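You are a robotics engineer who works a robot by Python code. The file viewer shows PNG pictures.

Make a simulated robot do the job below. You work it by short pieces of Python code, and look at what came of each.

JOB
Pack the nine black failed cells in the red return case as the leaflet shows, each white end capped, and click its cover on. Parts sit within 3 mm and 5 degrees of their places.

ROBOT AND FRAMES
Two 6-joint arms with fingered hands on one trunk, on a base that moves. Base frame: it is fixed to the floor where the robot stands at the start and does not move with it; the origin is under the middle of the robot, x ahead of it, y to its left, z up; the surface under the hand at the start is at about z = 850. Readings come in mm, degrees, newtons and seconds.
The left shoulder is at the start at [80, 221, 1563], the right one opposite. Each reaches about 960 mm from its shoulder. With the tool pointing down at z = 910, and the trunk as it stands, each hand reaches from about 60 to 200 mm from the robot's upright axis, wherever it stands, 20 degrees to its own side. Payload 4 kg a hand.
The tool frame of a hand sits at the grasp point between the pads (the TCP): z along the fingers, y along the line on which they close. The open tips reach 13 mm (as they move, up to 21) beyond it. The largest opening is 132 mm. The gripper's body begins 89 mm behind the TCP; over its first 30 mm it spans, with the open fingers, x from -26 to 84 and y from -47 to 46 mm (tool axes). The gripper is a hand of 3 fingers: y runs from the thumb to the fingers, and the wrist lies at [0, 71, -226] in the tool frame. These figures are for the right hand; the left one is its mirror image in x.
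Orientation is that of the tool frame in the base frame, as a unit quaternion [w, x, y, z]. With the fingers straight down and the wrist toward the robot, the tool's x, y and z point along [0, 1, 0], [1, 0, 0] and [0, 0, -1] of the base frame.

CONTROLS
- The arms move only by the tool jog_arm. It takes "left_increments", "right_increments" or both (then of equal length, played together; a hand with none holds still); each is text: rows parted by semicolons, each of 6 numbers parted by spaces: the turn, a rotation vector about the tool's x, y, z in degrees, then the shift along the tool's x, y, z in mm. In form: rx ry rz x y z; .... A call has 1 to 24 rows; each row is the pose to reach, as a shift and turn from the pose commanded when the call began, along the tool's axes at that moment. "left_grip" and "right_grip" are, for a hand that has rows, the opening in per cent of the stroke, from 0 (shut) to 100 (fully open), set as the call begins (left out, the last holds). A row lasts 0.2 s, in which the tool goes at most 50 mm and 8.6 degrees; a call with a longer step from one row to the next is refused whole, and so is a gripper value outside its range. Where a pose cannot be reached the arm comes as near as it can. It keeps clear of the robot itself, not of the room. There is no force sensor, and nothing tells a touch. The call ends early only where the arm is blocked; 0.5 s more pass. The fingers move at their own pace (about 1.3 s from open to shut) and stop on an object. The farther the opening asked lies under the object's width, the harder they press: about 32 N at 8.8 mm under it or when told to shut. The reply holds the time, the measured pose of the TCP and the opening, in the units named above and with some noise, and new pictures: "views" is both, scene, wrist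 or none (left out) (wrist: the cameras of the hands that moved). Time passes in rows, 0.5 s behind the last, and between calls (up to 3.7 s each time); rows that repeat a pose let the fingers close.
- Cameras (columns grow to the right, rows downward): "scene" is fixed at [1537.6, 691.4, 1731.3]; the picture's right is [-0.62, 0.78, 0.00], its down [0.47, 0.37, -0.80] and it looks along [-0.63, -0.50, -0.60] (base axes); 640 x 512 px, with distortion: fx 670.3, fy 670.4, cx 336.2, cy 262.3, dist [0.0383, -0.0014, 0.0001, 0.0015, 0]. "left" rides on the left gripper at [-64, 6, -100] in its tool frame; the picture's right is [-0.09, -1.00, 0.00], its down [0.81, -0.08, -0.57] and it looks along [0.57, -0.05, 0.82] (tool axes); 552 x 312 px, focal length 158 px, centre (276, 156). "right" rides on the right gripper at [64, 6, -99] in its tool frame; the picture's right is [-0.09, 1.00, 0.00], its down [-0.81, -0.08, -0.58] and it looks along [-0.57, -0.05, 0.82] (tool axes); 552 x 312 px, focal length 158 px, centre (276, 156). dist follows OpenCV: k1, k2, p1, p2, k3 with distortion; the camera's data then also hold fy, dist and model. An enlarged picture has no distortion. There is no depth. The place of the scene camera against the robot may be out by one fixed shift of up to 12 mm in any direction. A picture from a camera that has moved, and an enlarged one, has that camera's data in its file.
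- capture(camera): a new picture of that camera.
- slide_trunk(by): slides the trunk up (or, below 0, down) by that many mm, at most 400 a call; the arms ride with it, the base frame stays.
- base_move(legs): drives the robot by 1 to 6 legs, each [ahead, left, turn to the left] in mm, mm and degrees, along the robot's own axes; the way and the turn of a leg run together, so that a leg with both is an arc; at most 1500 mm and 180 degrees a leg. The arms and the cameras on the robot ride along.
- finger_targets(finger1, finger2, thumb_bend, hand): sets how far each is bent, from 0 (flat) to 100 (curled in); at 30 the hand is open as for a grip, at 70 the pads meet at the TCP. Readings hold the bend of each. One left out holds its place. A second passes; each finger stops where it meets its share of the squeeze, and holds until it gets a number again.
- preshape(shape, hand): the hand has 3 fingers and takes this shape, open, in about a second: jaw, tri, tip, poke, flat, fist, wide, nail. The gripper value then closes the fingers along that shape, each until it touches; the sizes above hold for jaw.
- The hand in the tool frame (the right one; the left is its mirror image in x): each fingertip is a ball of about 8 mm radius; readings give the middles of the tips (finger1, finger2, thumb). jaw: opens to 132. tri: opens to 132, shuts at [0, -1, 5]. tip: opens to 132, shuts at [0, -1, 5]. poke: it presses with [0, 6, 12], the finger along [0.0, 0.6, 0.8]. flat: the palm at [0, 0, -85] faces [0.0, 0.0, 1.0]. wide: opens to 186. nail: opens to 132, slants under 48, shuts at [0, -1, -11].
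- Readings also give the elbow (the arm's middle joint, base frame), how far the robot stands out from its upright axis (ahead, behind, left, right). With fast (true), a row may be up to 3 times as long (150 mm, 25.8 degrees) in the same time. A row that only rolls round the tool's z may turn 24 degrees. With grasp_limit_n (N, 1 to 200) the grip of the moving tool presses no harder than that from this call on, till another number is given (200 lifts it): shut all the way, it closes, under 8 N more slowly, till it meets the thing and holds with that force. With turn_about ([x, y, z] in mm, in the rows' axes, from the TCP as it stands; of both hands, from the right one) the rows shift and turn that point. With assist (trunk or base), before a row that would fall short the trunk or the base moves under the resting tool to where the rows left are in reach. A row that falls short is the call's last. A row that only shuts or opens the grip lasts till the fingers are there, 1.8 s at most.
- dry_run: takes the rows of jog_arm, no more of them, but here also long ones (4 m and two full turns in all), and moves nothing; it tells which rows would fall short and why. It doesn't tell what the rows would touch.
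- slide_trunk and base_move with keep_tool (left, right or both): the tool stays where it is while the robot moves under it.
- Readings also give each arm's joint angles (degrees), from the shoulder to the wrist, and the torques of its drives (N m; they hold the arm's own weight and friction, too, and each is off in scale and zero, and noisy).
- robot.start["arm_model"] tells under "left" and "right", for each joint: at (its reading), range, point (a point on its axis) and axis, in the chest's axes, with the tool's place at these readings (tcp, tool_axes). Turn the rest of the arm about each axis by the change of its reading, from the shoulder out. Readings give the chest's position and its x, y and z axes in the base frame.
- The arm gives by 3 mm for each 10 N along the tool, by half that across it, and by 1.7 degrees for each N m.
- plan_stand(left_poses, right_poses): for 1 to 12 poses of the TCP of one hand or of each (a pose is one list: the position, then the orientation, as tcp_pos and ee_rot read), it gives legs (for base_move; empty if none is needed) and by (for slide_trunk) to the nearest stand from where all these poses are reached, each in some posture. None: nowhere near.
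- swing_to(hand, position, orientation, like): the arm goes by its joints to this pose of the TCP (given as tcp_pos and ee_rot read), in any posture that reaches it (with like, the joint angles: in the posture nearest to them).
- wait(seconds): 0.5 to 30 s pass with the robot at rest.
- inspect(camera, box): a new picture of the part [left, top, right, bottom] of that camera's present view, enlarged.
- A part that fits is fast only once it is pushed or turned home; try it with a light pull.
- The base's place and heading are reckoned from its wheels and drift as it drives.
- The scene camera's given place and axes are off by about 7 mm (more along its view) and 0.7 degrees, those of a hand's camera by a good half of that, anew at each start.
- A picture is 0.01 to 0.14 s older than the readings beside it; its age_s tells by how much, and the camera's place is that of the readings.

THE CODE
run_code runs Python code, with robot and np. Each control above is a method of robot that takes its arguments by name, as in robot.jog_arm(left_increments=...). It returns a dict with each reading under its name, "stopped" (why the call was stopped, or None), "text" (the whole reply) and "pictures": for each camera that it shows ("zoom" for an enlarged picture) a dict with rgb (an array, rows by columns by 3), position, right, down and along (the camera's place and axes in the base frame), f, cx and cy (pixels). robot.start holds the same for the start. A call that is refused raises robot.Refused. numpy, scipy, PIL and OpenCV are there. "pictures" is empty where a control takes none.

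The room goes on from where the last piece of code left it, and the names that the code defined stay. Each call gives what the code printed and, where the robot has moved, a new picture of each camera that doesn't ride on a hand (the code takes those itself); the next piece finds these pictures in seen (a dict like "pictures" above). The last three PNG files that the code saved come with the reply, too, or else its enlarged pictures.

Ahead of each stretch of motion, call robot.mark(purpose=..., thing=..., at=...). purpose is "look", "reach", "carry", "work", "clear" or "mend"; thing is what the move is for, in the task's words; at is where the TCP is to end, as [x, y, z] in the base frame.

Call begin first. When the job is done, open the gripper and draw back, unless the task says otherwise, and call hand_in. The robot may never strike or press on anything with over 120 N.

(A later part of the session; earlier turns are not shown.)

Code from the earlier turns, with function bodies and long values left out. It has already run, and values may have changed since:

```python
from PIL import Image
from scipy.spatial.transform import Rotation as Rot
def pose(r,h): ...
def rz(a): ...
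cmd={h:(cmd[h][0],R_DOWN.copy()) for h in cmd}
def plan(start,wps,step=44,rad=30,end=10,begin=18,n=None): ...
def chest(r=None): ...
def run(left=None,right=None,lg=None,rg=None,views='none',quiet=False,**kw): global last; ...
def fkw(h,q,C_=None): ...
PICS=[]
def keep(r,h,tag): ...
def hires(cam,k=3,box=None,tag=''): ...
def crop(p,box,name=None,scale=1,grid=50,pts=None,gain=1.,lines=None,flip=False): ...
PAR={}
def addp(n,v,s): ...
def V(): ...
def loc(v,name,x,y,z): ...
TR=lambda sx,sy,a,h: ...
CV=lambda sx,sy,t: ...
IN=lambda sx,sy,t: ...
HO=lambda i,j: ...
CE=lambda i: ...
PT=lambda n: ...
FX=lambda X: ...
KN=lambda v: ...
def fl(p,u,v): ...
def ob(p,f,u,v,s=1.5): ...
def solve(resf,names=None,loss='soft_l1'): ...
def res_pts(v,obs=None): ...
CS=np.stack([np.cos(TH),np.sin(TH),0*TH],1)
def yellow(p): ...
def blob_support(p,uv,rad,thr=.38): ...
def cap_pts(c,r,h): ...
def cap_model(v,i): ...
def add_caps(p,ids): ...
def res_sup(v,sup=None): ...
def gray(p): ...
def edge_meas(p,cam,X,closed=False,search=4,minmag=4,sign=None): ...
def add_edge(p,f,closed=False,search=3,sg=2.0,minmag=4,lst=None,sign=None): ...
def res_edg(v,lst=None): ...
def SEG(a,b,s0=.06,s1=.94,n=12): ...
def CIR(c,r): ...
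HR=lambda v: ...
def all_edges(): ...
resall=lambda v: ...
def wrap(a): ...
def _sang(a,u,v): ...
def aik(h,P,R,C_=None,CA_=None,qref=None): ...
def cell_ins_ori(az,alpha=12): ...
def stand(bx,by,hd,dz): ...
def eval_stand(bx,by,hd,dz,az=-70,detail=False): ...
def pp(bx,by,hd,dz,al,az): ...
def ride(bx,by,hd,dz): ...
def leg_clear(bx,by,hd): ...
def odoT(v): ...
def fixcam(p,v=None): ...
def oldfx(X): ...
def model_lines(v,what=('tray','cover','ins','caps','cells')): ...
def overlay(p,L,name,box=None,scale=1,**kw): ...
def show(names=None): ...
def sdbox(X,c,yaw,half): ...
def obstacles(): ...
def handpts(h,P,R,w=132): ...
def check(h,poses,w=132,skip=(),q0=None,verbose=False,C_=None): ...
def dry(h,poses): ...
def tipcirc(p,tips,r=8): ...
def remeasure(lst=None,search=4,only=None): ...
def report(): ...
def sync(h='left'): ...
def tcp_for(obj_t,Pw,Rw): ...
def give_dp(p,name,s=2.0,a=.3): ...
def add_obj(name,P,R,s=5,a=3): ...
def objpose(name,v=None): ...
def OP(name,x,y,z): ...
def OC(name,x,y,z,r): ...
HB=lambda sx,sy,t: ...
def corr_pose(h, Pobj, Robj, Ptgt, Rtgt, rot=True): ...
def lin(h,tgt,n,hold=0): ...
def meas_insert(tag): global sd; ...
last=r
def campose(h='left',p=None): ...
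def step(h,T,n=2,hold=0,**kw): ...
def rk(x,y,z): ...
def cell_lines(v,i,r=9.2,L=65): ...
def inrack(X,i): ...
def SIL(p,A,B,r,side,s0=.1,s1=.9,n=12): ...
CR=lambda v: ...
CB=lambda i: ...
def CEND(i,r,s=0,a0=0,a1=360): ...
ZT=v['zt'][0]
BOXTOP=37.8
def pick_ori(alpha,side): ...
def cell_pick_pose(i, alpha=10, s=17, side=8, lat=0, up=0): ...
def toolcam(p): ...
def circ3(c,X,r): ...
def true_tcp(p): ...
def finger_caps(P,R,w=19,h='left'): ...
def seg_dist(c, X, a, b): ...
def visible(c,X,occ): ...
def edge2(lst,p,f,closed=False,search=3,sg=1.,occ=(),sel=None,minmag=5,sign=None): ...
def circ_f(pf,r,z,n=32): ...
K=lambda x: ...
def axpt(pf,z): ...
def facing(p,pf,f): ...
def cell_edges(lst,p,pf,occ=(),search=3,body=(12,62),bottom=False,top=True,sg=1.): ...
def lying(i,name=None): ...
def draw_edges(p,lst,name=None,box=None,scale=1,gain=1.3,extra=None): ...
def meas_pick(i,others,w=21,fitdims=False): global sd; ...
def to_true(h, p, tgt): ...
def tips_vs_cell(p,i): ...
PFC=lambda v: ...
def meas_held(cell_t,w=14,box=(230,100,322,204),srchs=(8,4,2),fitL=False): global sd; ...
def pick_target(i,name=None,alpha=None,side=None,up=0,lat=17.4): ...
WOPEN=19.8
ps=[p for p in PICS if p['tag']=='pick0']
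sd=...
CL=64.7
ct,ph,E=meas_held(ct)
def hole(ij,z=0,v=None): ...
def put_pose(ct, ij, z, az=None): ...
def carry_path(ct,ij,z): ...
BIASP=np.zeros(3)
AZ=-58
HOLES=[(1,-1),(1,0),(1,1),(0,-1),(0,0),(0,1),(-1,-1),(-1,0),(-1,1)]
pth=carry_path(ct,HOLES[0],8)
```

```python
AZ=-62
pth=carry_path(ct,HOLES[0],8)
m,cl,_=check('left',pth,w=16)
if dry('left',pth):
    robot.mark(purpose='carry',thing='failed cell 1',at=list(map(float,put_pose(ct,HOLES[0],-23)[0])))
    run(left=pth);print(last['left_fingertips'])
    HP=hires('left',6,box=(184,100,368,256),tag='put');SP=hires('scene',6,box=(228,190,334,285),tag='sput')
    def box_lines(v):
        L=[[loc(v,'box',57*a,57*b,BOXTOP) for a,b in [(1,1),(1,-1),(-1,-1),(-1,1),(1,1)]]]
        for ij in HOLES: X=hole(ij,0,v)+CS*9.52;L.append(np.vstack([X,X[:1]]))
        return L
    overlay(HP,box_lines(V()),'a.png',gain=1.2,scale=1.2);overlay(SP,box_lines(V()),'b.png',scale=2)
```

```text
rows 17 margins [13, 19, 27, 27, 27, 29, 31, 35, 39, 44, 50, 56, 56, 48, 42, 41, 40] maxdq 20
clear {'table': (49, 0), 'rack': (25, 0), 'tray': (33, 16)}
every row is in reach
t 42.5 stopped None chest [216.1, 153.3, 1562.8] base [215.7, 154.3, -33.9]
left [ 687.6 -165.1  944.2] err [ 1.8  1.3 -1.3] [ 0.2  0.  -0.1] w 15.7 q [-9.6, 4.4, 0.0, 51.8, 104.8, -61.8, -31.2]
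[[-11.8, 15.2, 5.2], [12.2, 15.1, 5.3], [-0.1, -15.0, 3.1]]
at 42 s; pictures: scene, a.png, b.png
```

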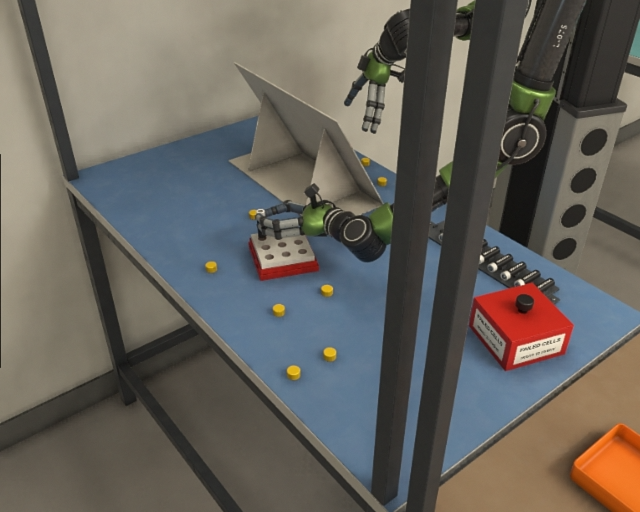

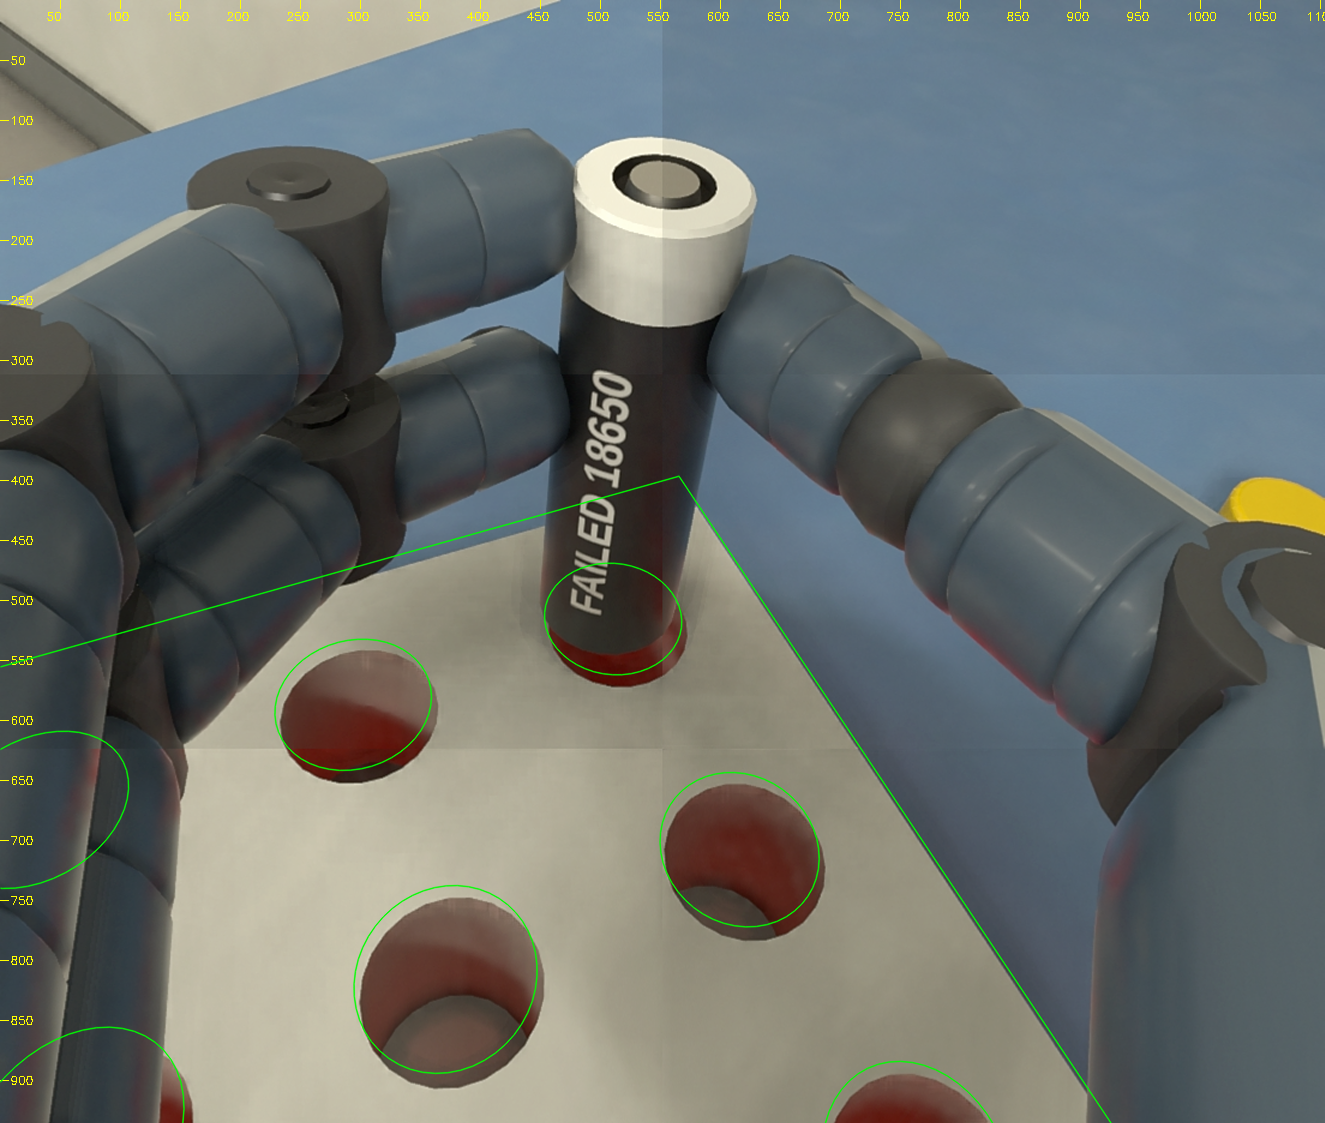

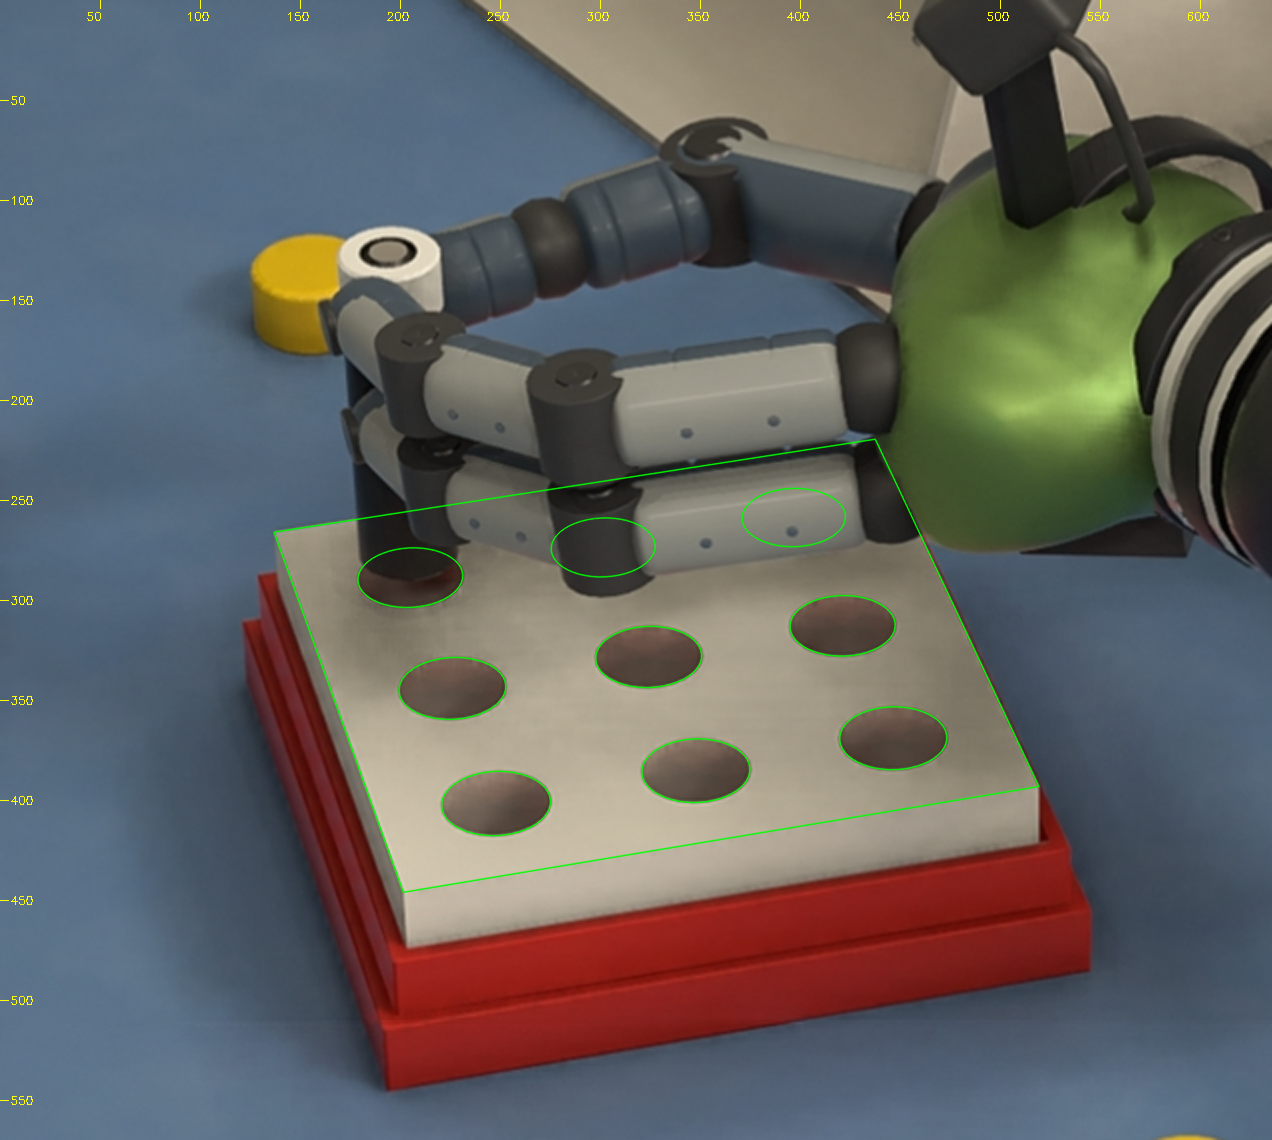

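```python
FILLED=[]   # holes with a cell
def hole_pf(ij): return lambda v:(hole(ij,0,v),np.eye(3))
def stand_occ(skip=None):
    return [(hole(ij,-5),hole(ij,28),11.) for ij in FILLED if ij!=skip]
def box_edges(E,p,occ,srch,sg=1.):
    for ij in HOLES:
        if ij in FILLED: continue
        edge2(E,p,circ_f(hole_pf(ij),K(9.52),K(0)),True,srch,sg,occ,minmag=8)
    cn=lambda a,b:(lambda v:loc(v,'box',57*a,57*b,BOXTOP))
    sides=[((1,-1),(-1,-1)),((1,1),(1,-1)),((-1,-1),(-1,1))]
    if p['h']=='scene': sides=[((1,-1),(-1,-1))]
    for a_,b_ in sides: edge2(E,p,SEG(cn(*a_),cn(*b_),.03,.97,24),False,srch,sg,occ,minmag=12)
def palm_occ(P,R): return [(P+R@[0,-15,-115],P+R@[0,15,-115],36),(P+R@[0,0,-130],P+R@[0,71,-226],52)]
def meas_put(ct,ij,w=15.6,inside=False,pics=None,verbose=True):
    global sd
    HP,SP=pics or (hires('left',6,box=(184,100,368,256),tag='put'),hires('scene',6,box=(228,200,334,285),tag='sput'))
    give_dp(HP,'put',1.5,.12);PAR['dp_put'][0][:3]=DP0
    PAR['box'][2]=PAR['box'][0].copy();PAR['box'][1][:]=[.5,.5,.3]
    for srch in (16,8,3):
        P,R=true_tcp(HP);top=P+R@ct[0];bot=top-R@ct[1][:,2]*(CL-6)
        occ=finger_caps(P,R,w)+[(top,bot,11.5)]+stand_occ();E=[]
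        box_edges(E,HP,occ,srch);box_edges(E,SP,occ+palm_occ(P,R),3)
        sd=solve(lambda v:res_edg(v,E),['dp_put','box'])
    P,R=true_tcp(HP);add_obj('cell',P+R@ct[0],R@ct[1],2,4);E0=E
    for srch in (8,4,2):
        E=list(E0);occ=finger_caps(P,R,w)+stand_occ()
        zb=objpose('cell')[0][2]-hole(ij)[2]
        cell_edges(E,HP,PFC,occ,srch,body=(12,min(62,zb-3)),bottom=zb>CL-.5)
        cell_edges(E,SP,PFC,occ,min(srch,3),body=(12,min(62,zb-3)),bottom=zb>CL+1,sg=1.)
        sd=solve(lambda v:res_edg(v,E),['dp_put','box','cell'])
    P,R=true_tcp(HP);Pc,Rc=objpose('cell');ct2=(R.T@(Pc-P),R.T@Rc);u=Rc[:,2];B=Pc-u*CL
    off=rz(AZ).T@(B-hole(ij));tl=np.degrees(rz(AZ).T@u)[:2];ut=ct2[1][:,2]
    if verbose: print('bottom vs hole (f,l,z)',np.round(off,2).tolist(),'tilt',np.round(tl,2).tolist(),'| in tool',np.round(ct2[0],2).tolist(),'%.2f %.2f'%tuple(np.degrees(np.arcsin(ut[[2,1]]))),'| res %.2f n %d'%(np.std(res_edg(V(),E)),len(res_edg(V(),E))),'box',np.round(V()['box'],2).tolist(),'true-cmd',np.round(P-cmd['left'][0],1).tolist())
    return dict(ct=ct2,B=B,u=u,off=off,tilt=tl,HP=HP,SP=SP,E=E,tcp=(P,R))
DP0=np.zeros(3)
def show_put(M,a='a.png'):
    i1=draw_edges(M['HP'],M['E'],None,box=(150,50,950,850),gain=1.2);i2=draw_edges(M['SP'],M['E'],None,box=(110,0,580,400),scale=2,gain=1.2)
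    Image.fromarray(np.hstack([i1,i2])).save(a)
M=meas_put(ct,HOLES[0],pics=(HP,SP));show(['dp_put','cell','box']);show_put(M)
```

```text
bottom vs hole (f,l,z) [-0.63, 2.0, 6.45] tilt [0.58, -0.27] | in tool [-15.49, 0.21, 5.45] -6.11 -1.35 | res 0.39 n 499 box [680.4, -122.11, -34.58] true-cmd [1.5, 1.2, -1.0]
dp_put [0.91, -0.26, 1.25, -0.02, -0.07, -0.04] [0.21, 0.17, 0.13, 0.08, 0.08, 0.07]
cell [691.11, -171.4, 959.24, 0.45, 0.02, 0.2] [0.09, 0.11, 0.08, 0.1, 0.09, 3.99]
box [680.4, -122.11, -34.58] [0.05, 0.05, 0.06]
at 42 s; pictures: a.png
```

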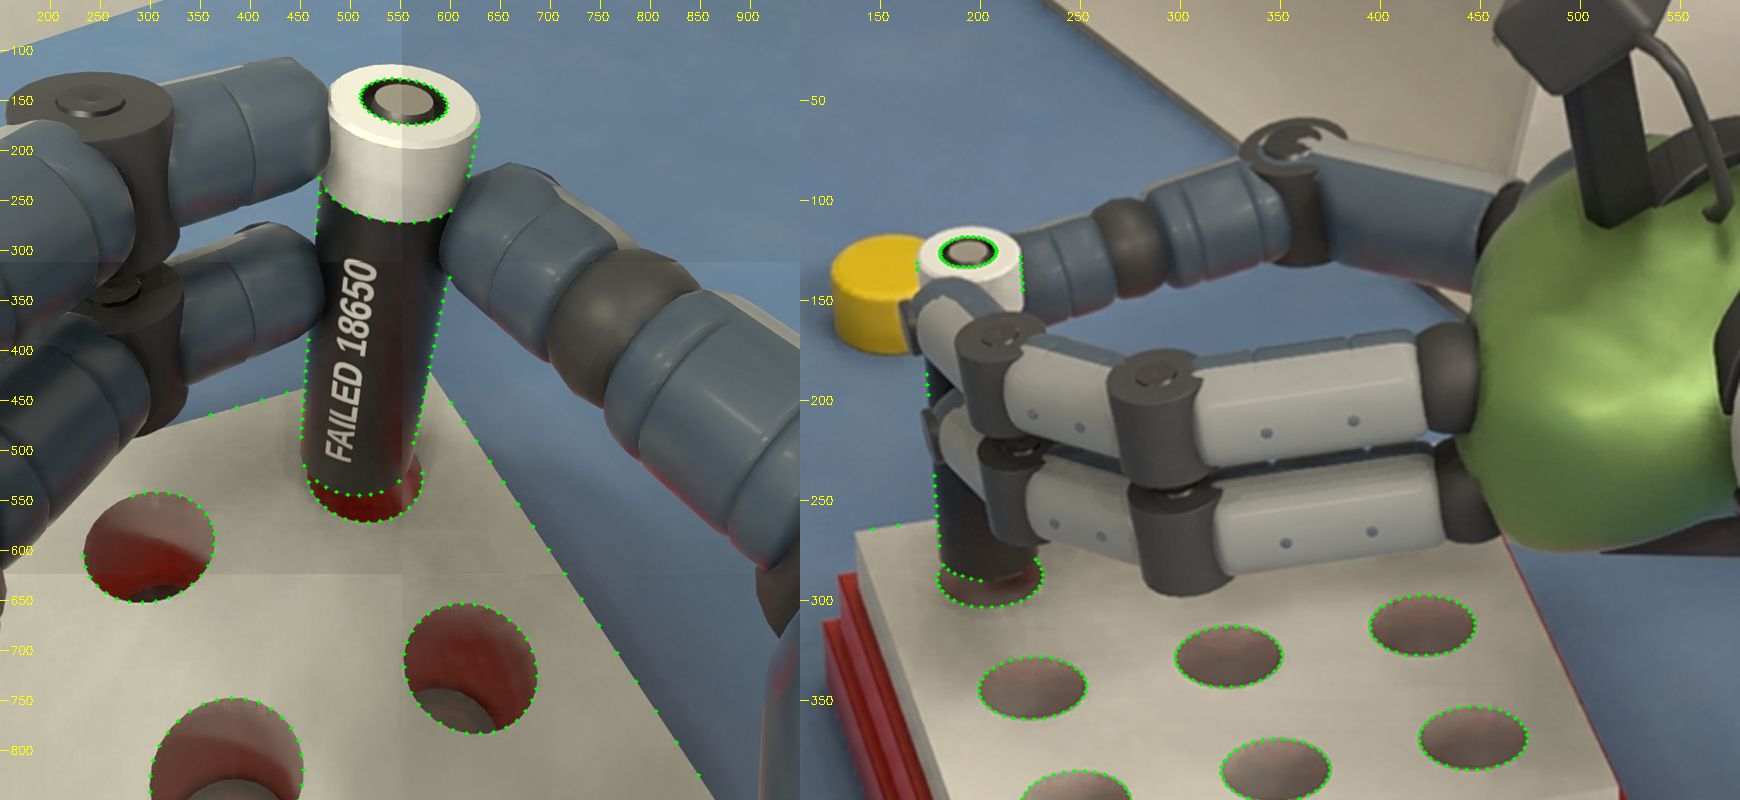

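```python
HIST=[]
def nudge(M,ij,z,n=2,rot=False,gain=1.0,extra=(0,0)):
    d=hole(ij,z)-M['B'];d[:2]=d[:2]*gain+(rz(AZ)@np.r_[extra,0])[:2]
    P0,R0_=cmd['left'];T=(P0+d,R0_)
    if rot:
        w=np.cross(M['u'],[0,0,1.]);dR=Rot.from_rotvec(w).as_matrix();a=M['tcp'][0]-M['B'];T=(P0+d+dR@a-a,dR@R0_)
    q0=last['left_joint angles']
    rows=lin('left',T,n)
    if n>=2:  # sideways part first
        rows=[(np.r_[T[0][:2],p[0][2]],T[1]) for p in rows]
    run(left=rows,quiet=True);M2=meas_put(M['ct'],ij)
    print('   asked',np.round(rz(AZ).T@d,2).tolist(),'got',np.round(M2['off']-M['off'],2).tolist(),last['stopped'],'w',last['left_grip_width']);HIST.append((ij,rz(AZ).T@d,M2['off']-M['off']))
    return M2
M=nudge(M,HOLES[0],1.5);show_put(M)
```

```text
bottom vs hole (f,l,z) [0.13, -0.44, 3.05] tilt [0.47, -0.2] | in tool [-15.6, 0.22, 5.19] -6.17 -1.32 | res 0.43 n 488 box [680.37, -122.11, -34.59] true-cmd [1.3, 0.7, 0.4]
   asked [0.63, -2.0, -4.95] got [0.77, -2.44, -3.4] None w 15.7
at 43 s; pictures: scene, a.png
```

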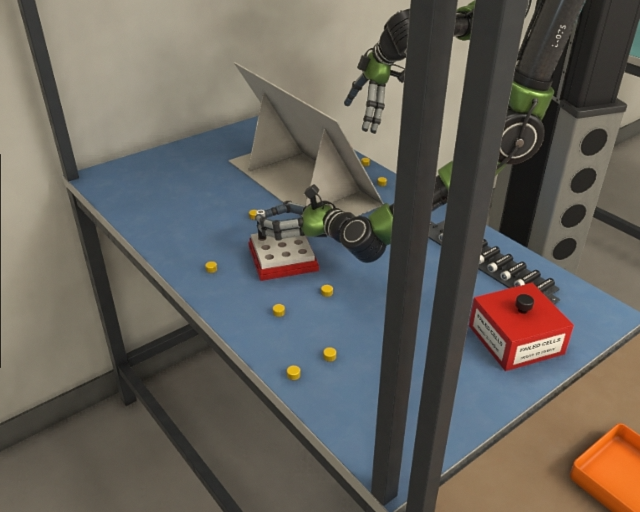

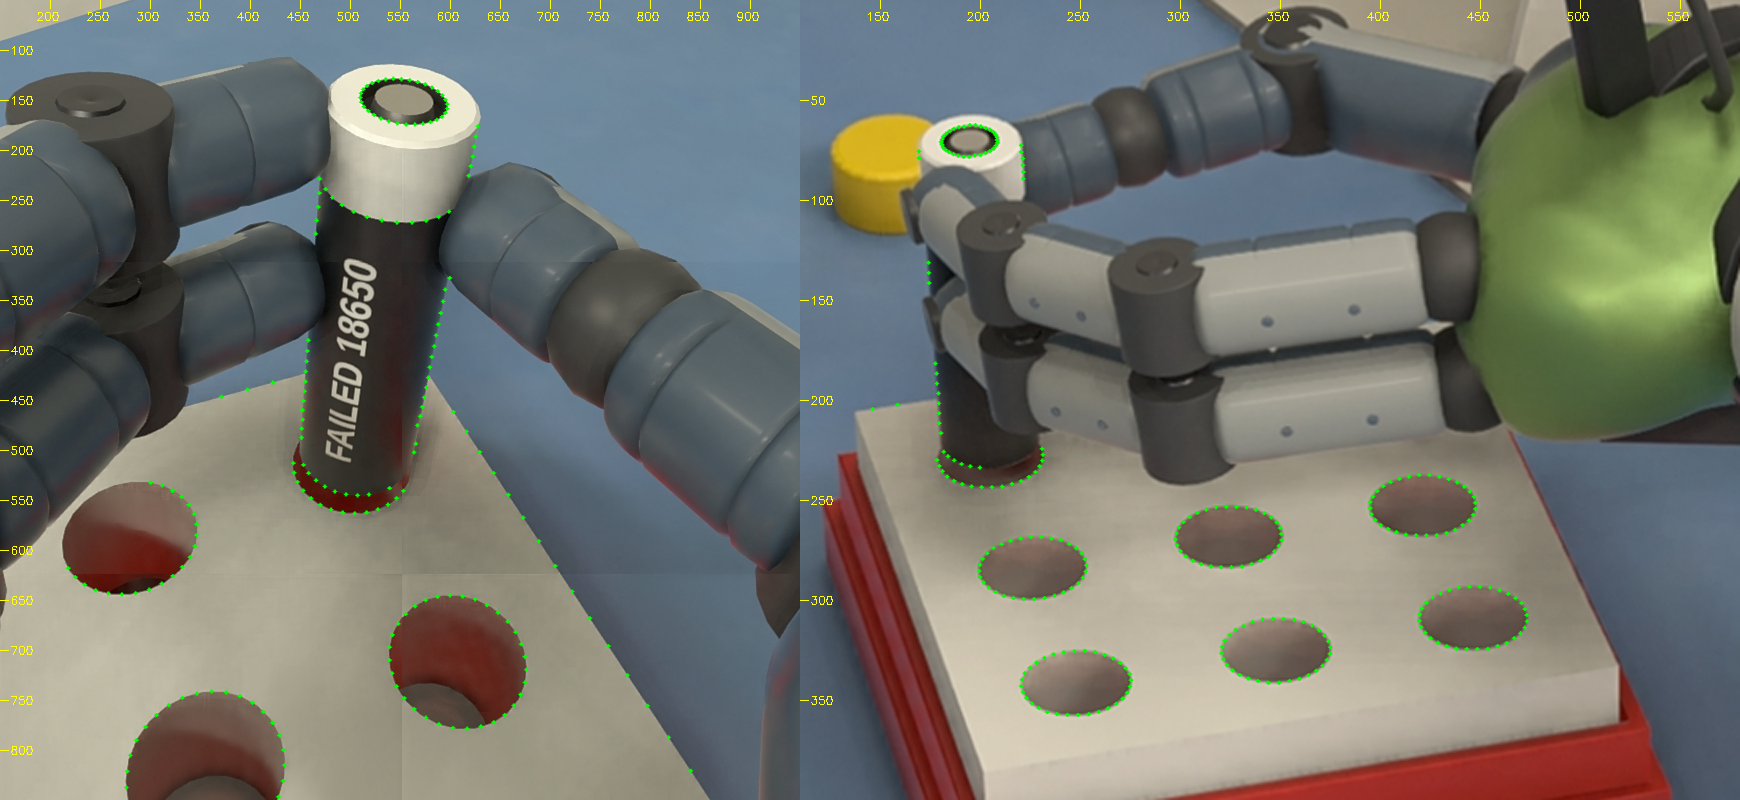

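```python
M=nudge(M,HOLES[0],-3,n=3,gain=.8);show_put(M)
```

```text
bottom vs hole (f,l,z) [-0.18, -0.53, -3.61] tilt [0.75, -0.31] | in tool [-15.46, 0.2, 5.52] -5.99 -1.35 | res 0.41 n 413 box [680.36, -122.12, -34.61] true-cmd [0.7, 0.7, -0.0]
   asked [-0.11, 0.35, -6.05] got [-0.31, -0.09, -6.65] None w 15.7
at 44 s; pictures: scene, a.png
```

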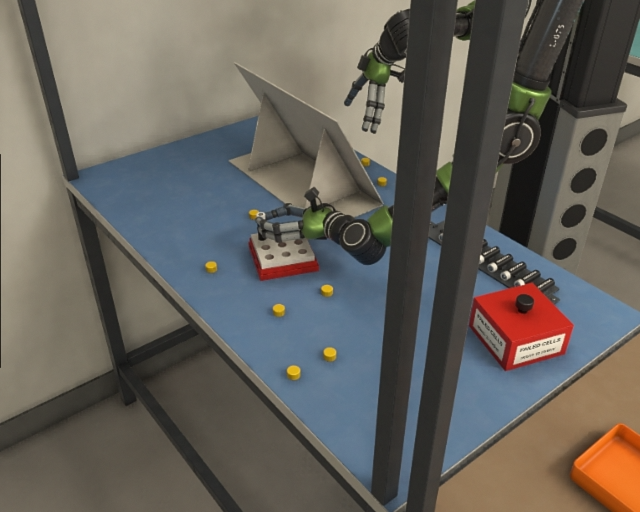

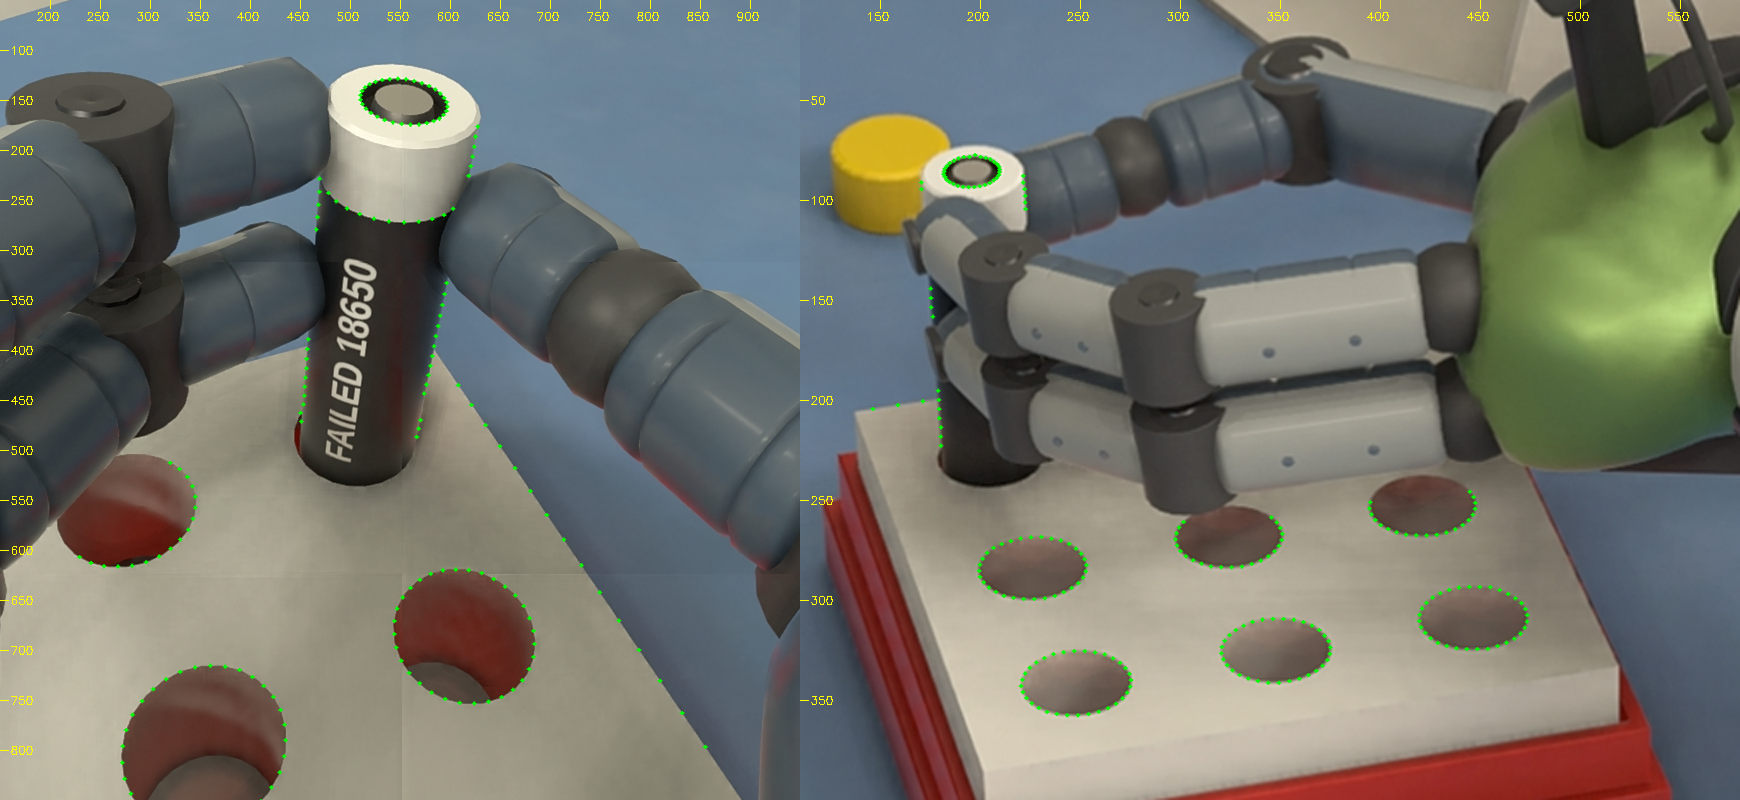

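```python
M=nudge(M,HOLES[0],-24,n=4,gain=.8);show_put(M,'b.png')
robot.mark(purpose='clear',thing='failed cell 1',at=list(map(float,cmd['left'][0]+[0,0,50])))
run(left=[cmd['left']],lg=25/1.32)
def meas_stand(ij,HPx=None):
    global sd
    HP=hires('left',6,box=(184,100,368,256),tag='rel');SP=hires('scene',6,box=(228,200,334,285),tag='srel')
    give_dp(HP,'put',1.5,.12);PAR['box'][2]=PAR['box'][0].copy()
    if ij not in FILLED: FILLED.append(ij)
    for srch in (16,8,3):
        P,R=true_tcp(HP);occ=finger_caps(P,R,25)+stand_occ();E=[]
        box_edges(E,HP,occ,srch);box_edges(E,SP,occ+palm_occ(P,R),3)
        sd=solve(lambda v:res_edg(v,E),['dp_put','box'])
    add_obj('cell',hole(ij,CL-30),np.eye(3),3,3);E0=E
    for srch in (12,4,2):
        E=list(E0);occ=finger_caps(P,R,25)+stand_occ(ij)
        cell_edges(E,HP,PFC,occ,srch,body=(12,30),top=srch<10);cell_edges(E,SP,PFC,occ,min(srch,4),body=(12,30))
        sd=solve(lambda v:res_edg(v,E),['dp_put','cell'])
    Pc,Rc=objpose('cell');print('top vs hole',np.round(Pc-hole(ij),2).tolist(),'tilt',np.round(np.degrees(Rc[:2,2]),2).tolist(),'box',np.round(V()['box'],2).tolist(),'res %.2f'%np.std(res_edg(V(),E)))
    return dict(HP=HP,SP=SP,E=E)
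M2=meas_stand(HOLES[0]);show_put(M2)
```

```text
bottom vs hole (f,l,z) [-0.75, -0.18, -24.06] tilt [0.63, -0.36] | in tool [-15.49, 0.17, 5.44] -6.16 -1.38 | res 0.50 n 311 box [680.33, -122.16, -34.61] true-cmd [0.2, 1.3, -0.1]
   asked [0.14, 0.42, -20.39] got [-0.57, 0.35, -20.45] None w 15.7
t 46.5 stopped None chest [216.1, 153.2, 1562.8] base [215.7, 154.3, -33.9]
left [ 686.  -165.6  913.8] err [ 1.   2.  -0.3] [ 0.2  0.  -0.1] w 24.8 q [-9.9, 10.4, 0.0, 36.5, 109.6, -64.3, -41.2]
top vs hole [-0.41, 0.18, 36.68] tilt [-0.01, -0.13] box [680.39, -122.13, -34.56] res 0.53
at 47 s; pictures: scene, b.png, a.png
```

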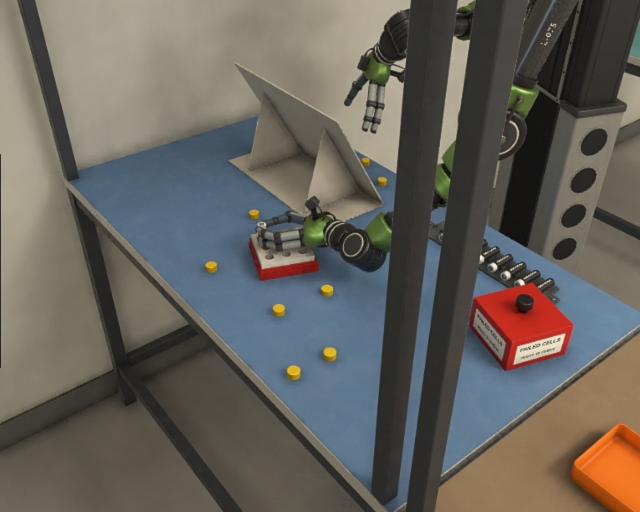

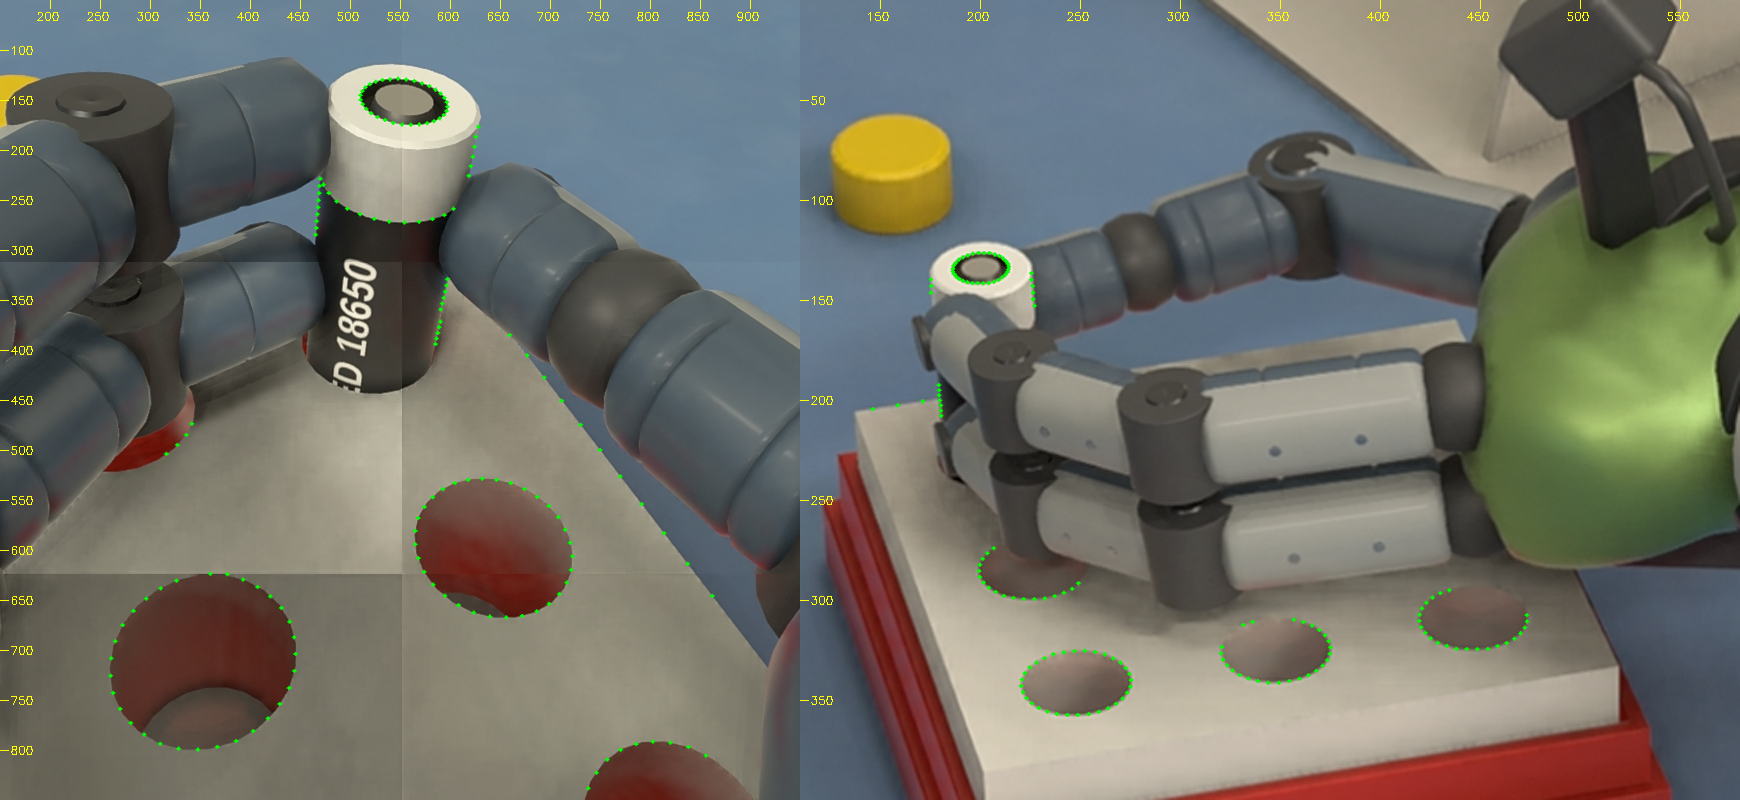

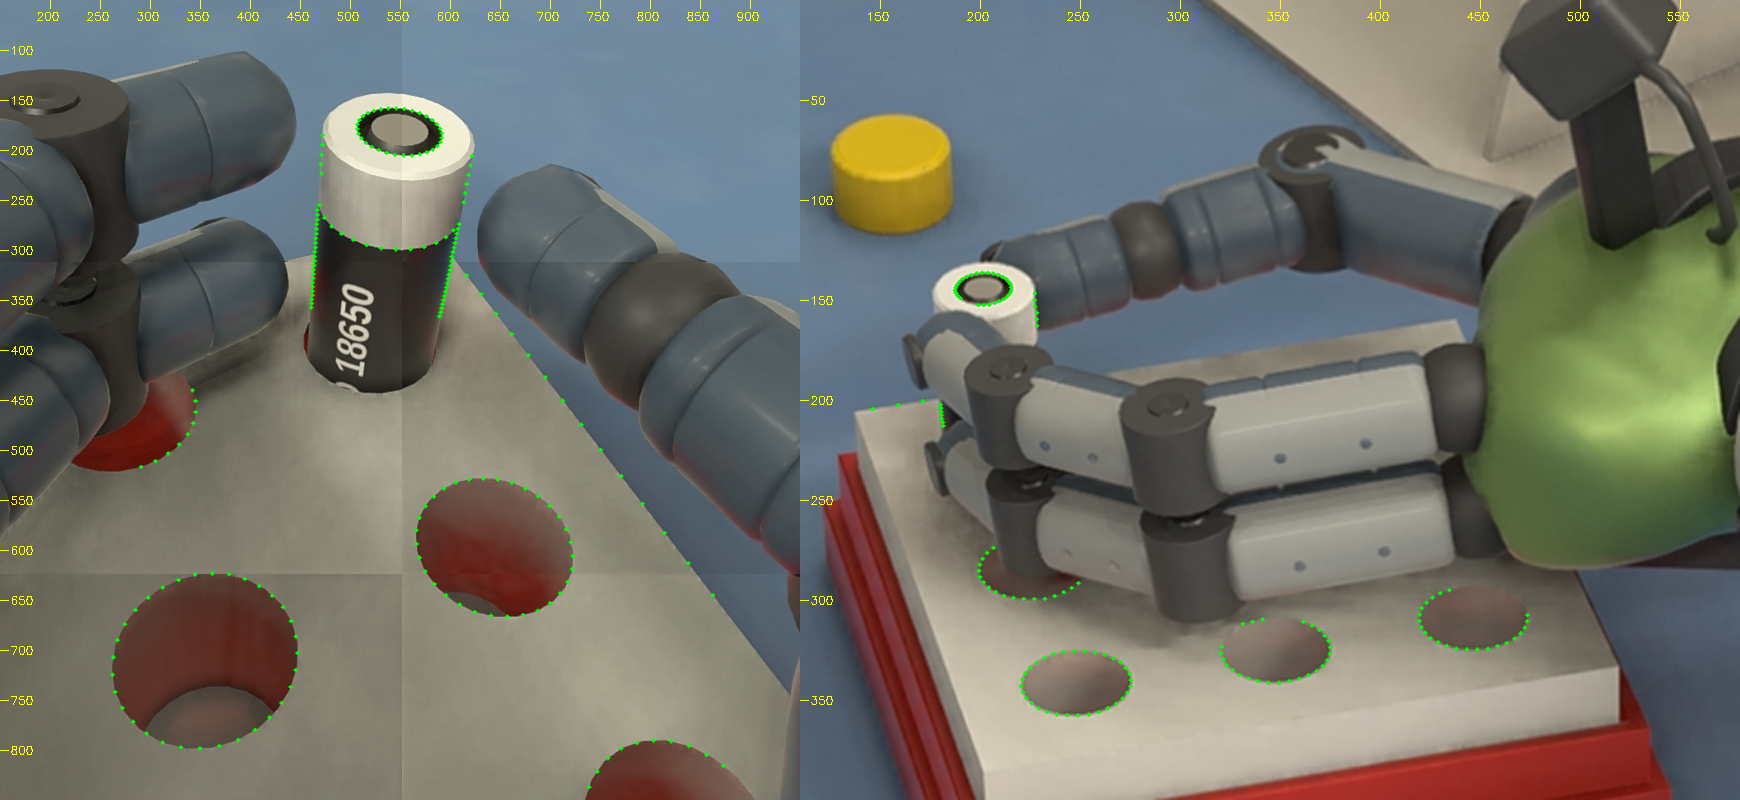

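```python
addp('depth',28,3);p=M2['HP']
for srch in (8,3):
    E=[]
    for ij in [(0,0),(0,-1)]:
        f=circ_f(hole_pf(ij),K(9.52),lambda v:-v['depth'][0],64);c=fixcam(p);X=f(V());s=(hole(ij)[2]-c['position'][2])/(X[:,2]-c['position'][2]);Y=c['position']+(X-c['position'])*s[:,None]
        edge2(E,p,f,True,srch,sel=np.linalg.norm((Y-hole(ij))[:,:2],axis=1)<8.3,minmag=2)
    sd=solve(lambda v:res_edg(v,E),['depth'])
show(['depth'])
def back_path(i,zh=13):
    P0,R0_=cmd['left'];G=pick_target(i,None,up=0,lat=17.6);H=(G[0]-BIASK+[0,0,zh+4],G[1])
    w=Rot.from_matrix(R0_.T@H[1]).as_rotvec();Rm=lambda s:R0_@Rot.from_rotvec(w*s).as_matrix()
    f=rz(AZ)@[1,0,0];A=P0-f*22+[0,0,14];A2=P0-f*48+[0,0,48];B=H[0]+[10,0,50];Mi=(A2+B)/2+[15,25,20]
    out=plan(cmd['left'],[(A,R0_)],step=18,begin=9,end=18)
    pth=plan(out[-1],[(A2,Rm(.04)),(Mi,Rm(.5)),(B,Rm(.97)),(H[0]+[0,0,7],H[1])],rad=36,begin=24,end=8)
    return out,pth+[(H[0]+[0,0,3],H[1]),H]
BIASK=np.array([.8,-.3,0])
out,pth=back_path(1)
check('left',out+pth,w=22);dry('left',out+pth);print(np.array([p[0] for p in out+pth]))
```

```text
depth [27.8] [0.07]
rows 19 margins [31, 38, 55, 53, 47, 42, 38, 34, 31, 29, 28, 26, 25, 25, 20, 18, 18, 18, 18] maxdq 18
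clear {'table': (22, 18), 'rack': (-2, 18), 'tray': (10, 0), 'cap5': (49, 0)}
every row is in reach
[[ 680.2 -158.6  920.6]
 [ 674.7 -148.2  928.1]
 [ 664.  -129.6  951.4]
 [ 643.8 -102.   963.3]
 [ 623.9  -77.2  964.5]
 [ 604.   -52.4  965.7]
 [ 584.1  -27.6  966.9]
 [ 564.2   -2.9  968.2]
 [ 543.2   19.7  967.7]
 [ 519.5   37.2  963.4]
 [ 495.    53.1  958. ]
 [ 470.6   69.1  952.5]
 [ 446.1   85.   947. ]
 [ 421.7  100.8  941.6]
 [ 401.2  112.7  927.7]
 [ 391.8  115.7  906.3]
 [ 388.8  115.7  893.5]
 [ 388.8  115.7  889.5]
 [ 388.8  115.7  886.5]]
at 47 s; pictures: scene
```

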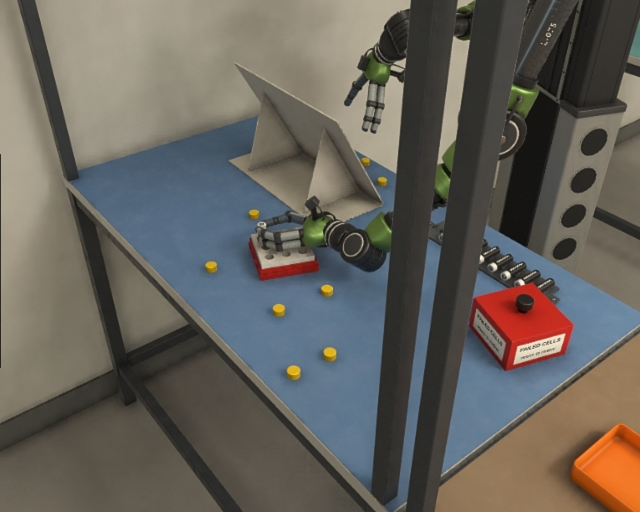

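```python
def meas_pick(i,others,w=20,srchs=(14,7,3,2)):
    global sd
    p=hires('left',6,box=(184,80,368,184),tag='pick%d'%i);give_dp(p,'pick',1.,.1);addp('lie',np.zeros(3),[.7,.5,1.5])
    for j in others[:2]: addp('lie%d'%j,np.zeros(3),[.4,.4,1])
    for it,srch in enumerate(srchs):
        occ=finger_caps(*true_tcp(p),w);E=[]
        cell_edges(E,p,lying(i,'lie'),occ,srch,body=(50,62),top=it>0,bottom=it>0)
        for j in others[:2]: cell_edges(E,p,lying(j,'lie%d'%j),occ,srch,body=None,top=it>0,sg=2)
        sd=solve(lambda v:res_edg(v,E),['dp_pick','lie']+['lie%d'%j for j in others[:2]])
    v=V();print('dp',np.round(v['dp_pick'][:3],2).tolist(),'lie',np.round(v['lie'],2).tolist(),[np.round(v['lie%d'%j],2).tolist() for j in others[:1]],'res %.2f n %d'%(np.std(res_edg(v,E)),len(res_edg(v,E))),'true-cmd',np.round(true_tcp(p)[0]-cmd['left'][0],1).tolist())
    print('tips',tips_vs_cell(p,i).tolist())
    return p,E
def go_pick(i):
    out,pth=back_path(i)
    m,cl,_=check('left',out+pth,w=22,skip=('rack',))
    if not dry('left',out+pth): return
    run(left=out,quiet=True)
    robot.mark(purpose='reach',thing='failed cell %d'%(i+1),at=list(map(float,pick_target(i)[0])))
    run(left=pth,lg=WOPEN/1.32,quiet=True);print(last['stopped'],last['left_grip_width'])
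    return meas_pick(i,[j for j in range(i+1,9)])
pk,E=go_pick(1);draw_edges(pk,E,'a.png',scale=1.2);
```

```text
rows 19 margins [31, 38, 55, 53, 47, 42, 38, 34, 31, 29, 28, 26, 25, 25, 20, 18, 18, 18, 18] maxdq 18
clear {'table': (22, 18), 'tray': (10, 0), 'cap5': (49, 0)}
every row is in reach
None 18.3
dp [1.04, 0.02, 0.32] lie [-0.04, 0.61, 2.29] [[-0.05, -0.17, -0.08]] res 0.33 n 177 true-cmd [2.0, -0.3, -0.0]
tips [[-3.4, 17.4, 18.4], [-27.3, 17.1, 20.0], [-15.2, -18.5, 16.1]]
at 52 s; pictures: scene, a.png
```

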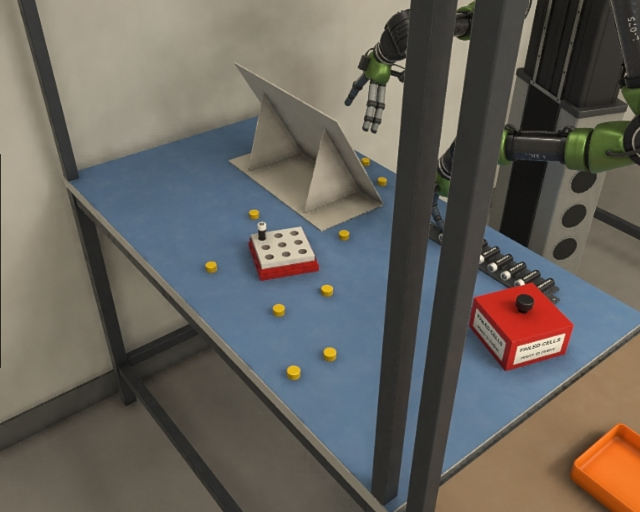

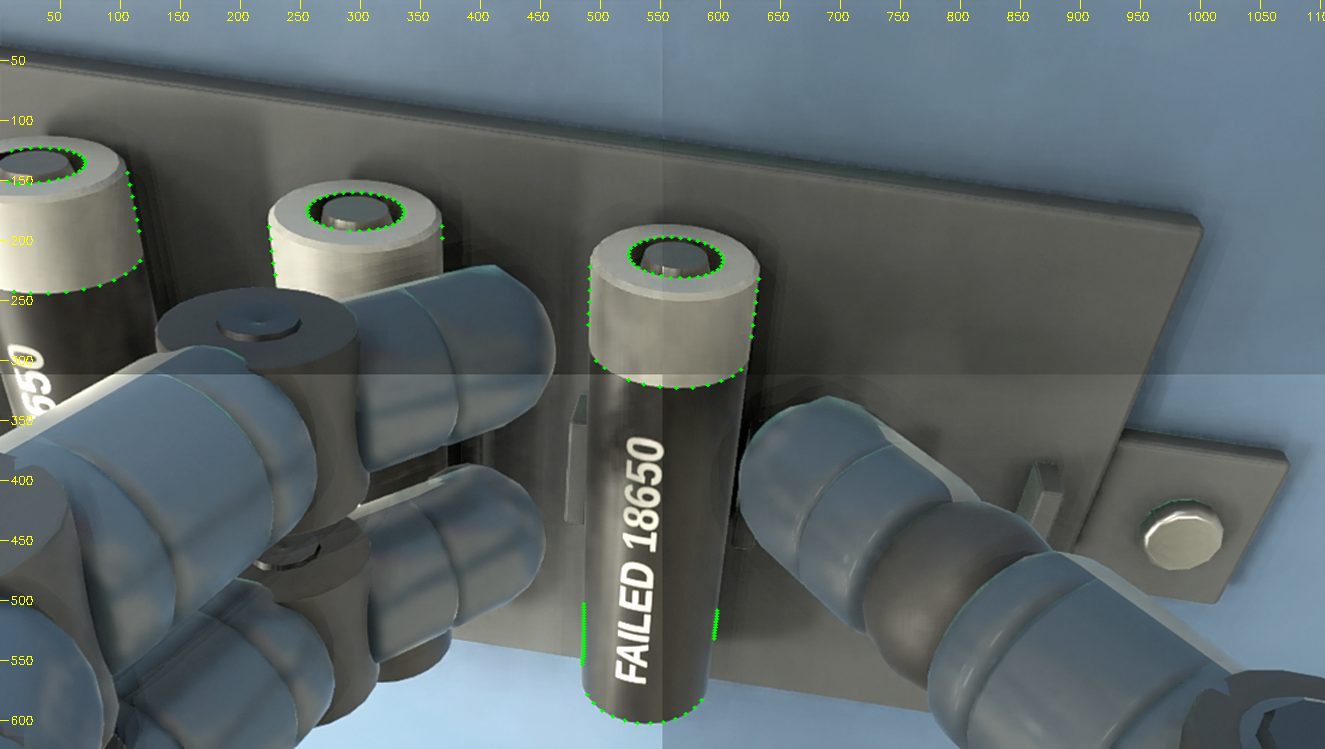

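```python
def grab(i,pk,lat=17.4,up=-.8):
    v=V();G=pick_target(i,None,up=up,lat=lat);G=(G[0]+rz(v['rack'][2])@[v['lie'][0]-.5,0,0],G[1])
    T=to_true('left',pk,G);T=(T[0],cmd['left'][1])
    run(left=plan(cmd['left'],[(T[0]+[0,0,11],T[1]),T],step=7,rad=4,begin=7,end=3),quiet=True)
    robot.mark(purpose='work',thing='failed cell %d'%(i+1),at=list(map(float,T[0])))
    r=run(left=[cmd['left']],lg=0,grasp_limit_n=9,quiet=True);print('closed',r['left_grip_width'],r['left_fingertips'],'err',pose(r,'left')[0]-cmd['left'][0])
    p2,E=meas_pick(i,[j for j in range(i+1,9)][:1],w=16)
    Pt,Rt_=true_tcp(p2);Pc,Rc=lying(i,'lie')(V());c_t=(Rt_.T@(Pc-Pt),Rt_.T@Rc)
    return c_t,p2,E
def lift_cell(i,c_t):
    robot.mark(purpose='carry',thing='failed cell %d'%(i+1),at=list(map(float,put_pose(ct0,HOLES[i],-24)[0])))
    P0,R0_=cmd['left']
    run(left=plan(cmd['left'],[(P0+[0,0,24],R0_)],step=9,begin=4,end=10),quiet=True);print('lifted',last['left_grip_width'],last['left_fingertips'])
    return meas_held(c_t)
ct0=M['ct']
c_t,p2,E=grab(1,pk);draw_edges(p2,E,'b.png',scale=1.2)
if tips_vs_cell(p2,1)[:,2].mean()<3:
    ct,ph,E=lift_cell(1,c_t);draw_edges(ph,E,'a.png',scale=1.2)
```

```text
closed 16.5 [[-11.7, 14.8, 4.8], [12.1, 17.8, 5.2], [0.5, -14.5, 3.8]] err [ 0.2 -0.7  1.7]
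dp [0.81, 0.11, 0.11] lie [-0.37, -1.53, -2.41] [[0.01, 0.51, 0.07]] res 0.30 n 124 true-cmd [1.4, -1.6, 2.1]
tips [[-5.1, 17.6, 2.7], [-29.1, 17.4, 4.4], [-16.9, -18.3, 0.6]]
lifted 14.5 [[-11.7, 14.8, 4.8], [12.1, 16.2, 4.8], [0.1, -15.1, 4.1]]
cell in tool [-17.16, 0.45, 5.55] tilt z -5.74 y -2.65 res 0.32 81 sd [0.11, 0.04, 0.21, 3.89, 1.04, 0.07]
at 55 s; pictures: scene, b.png, a.png
```

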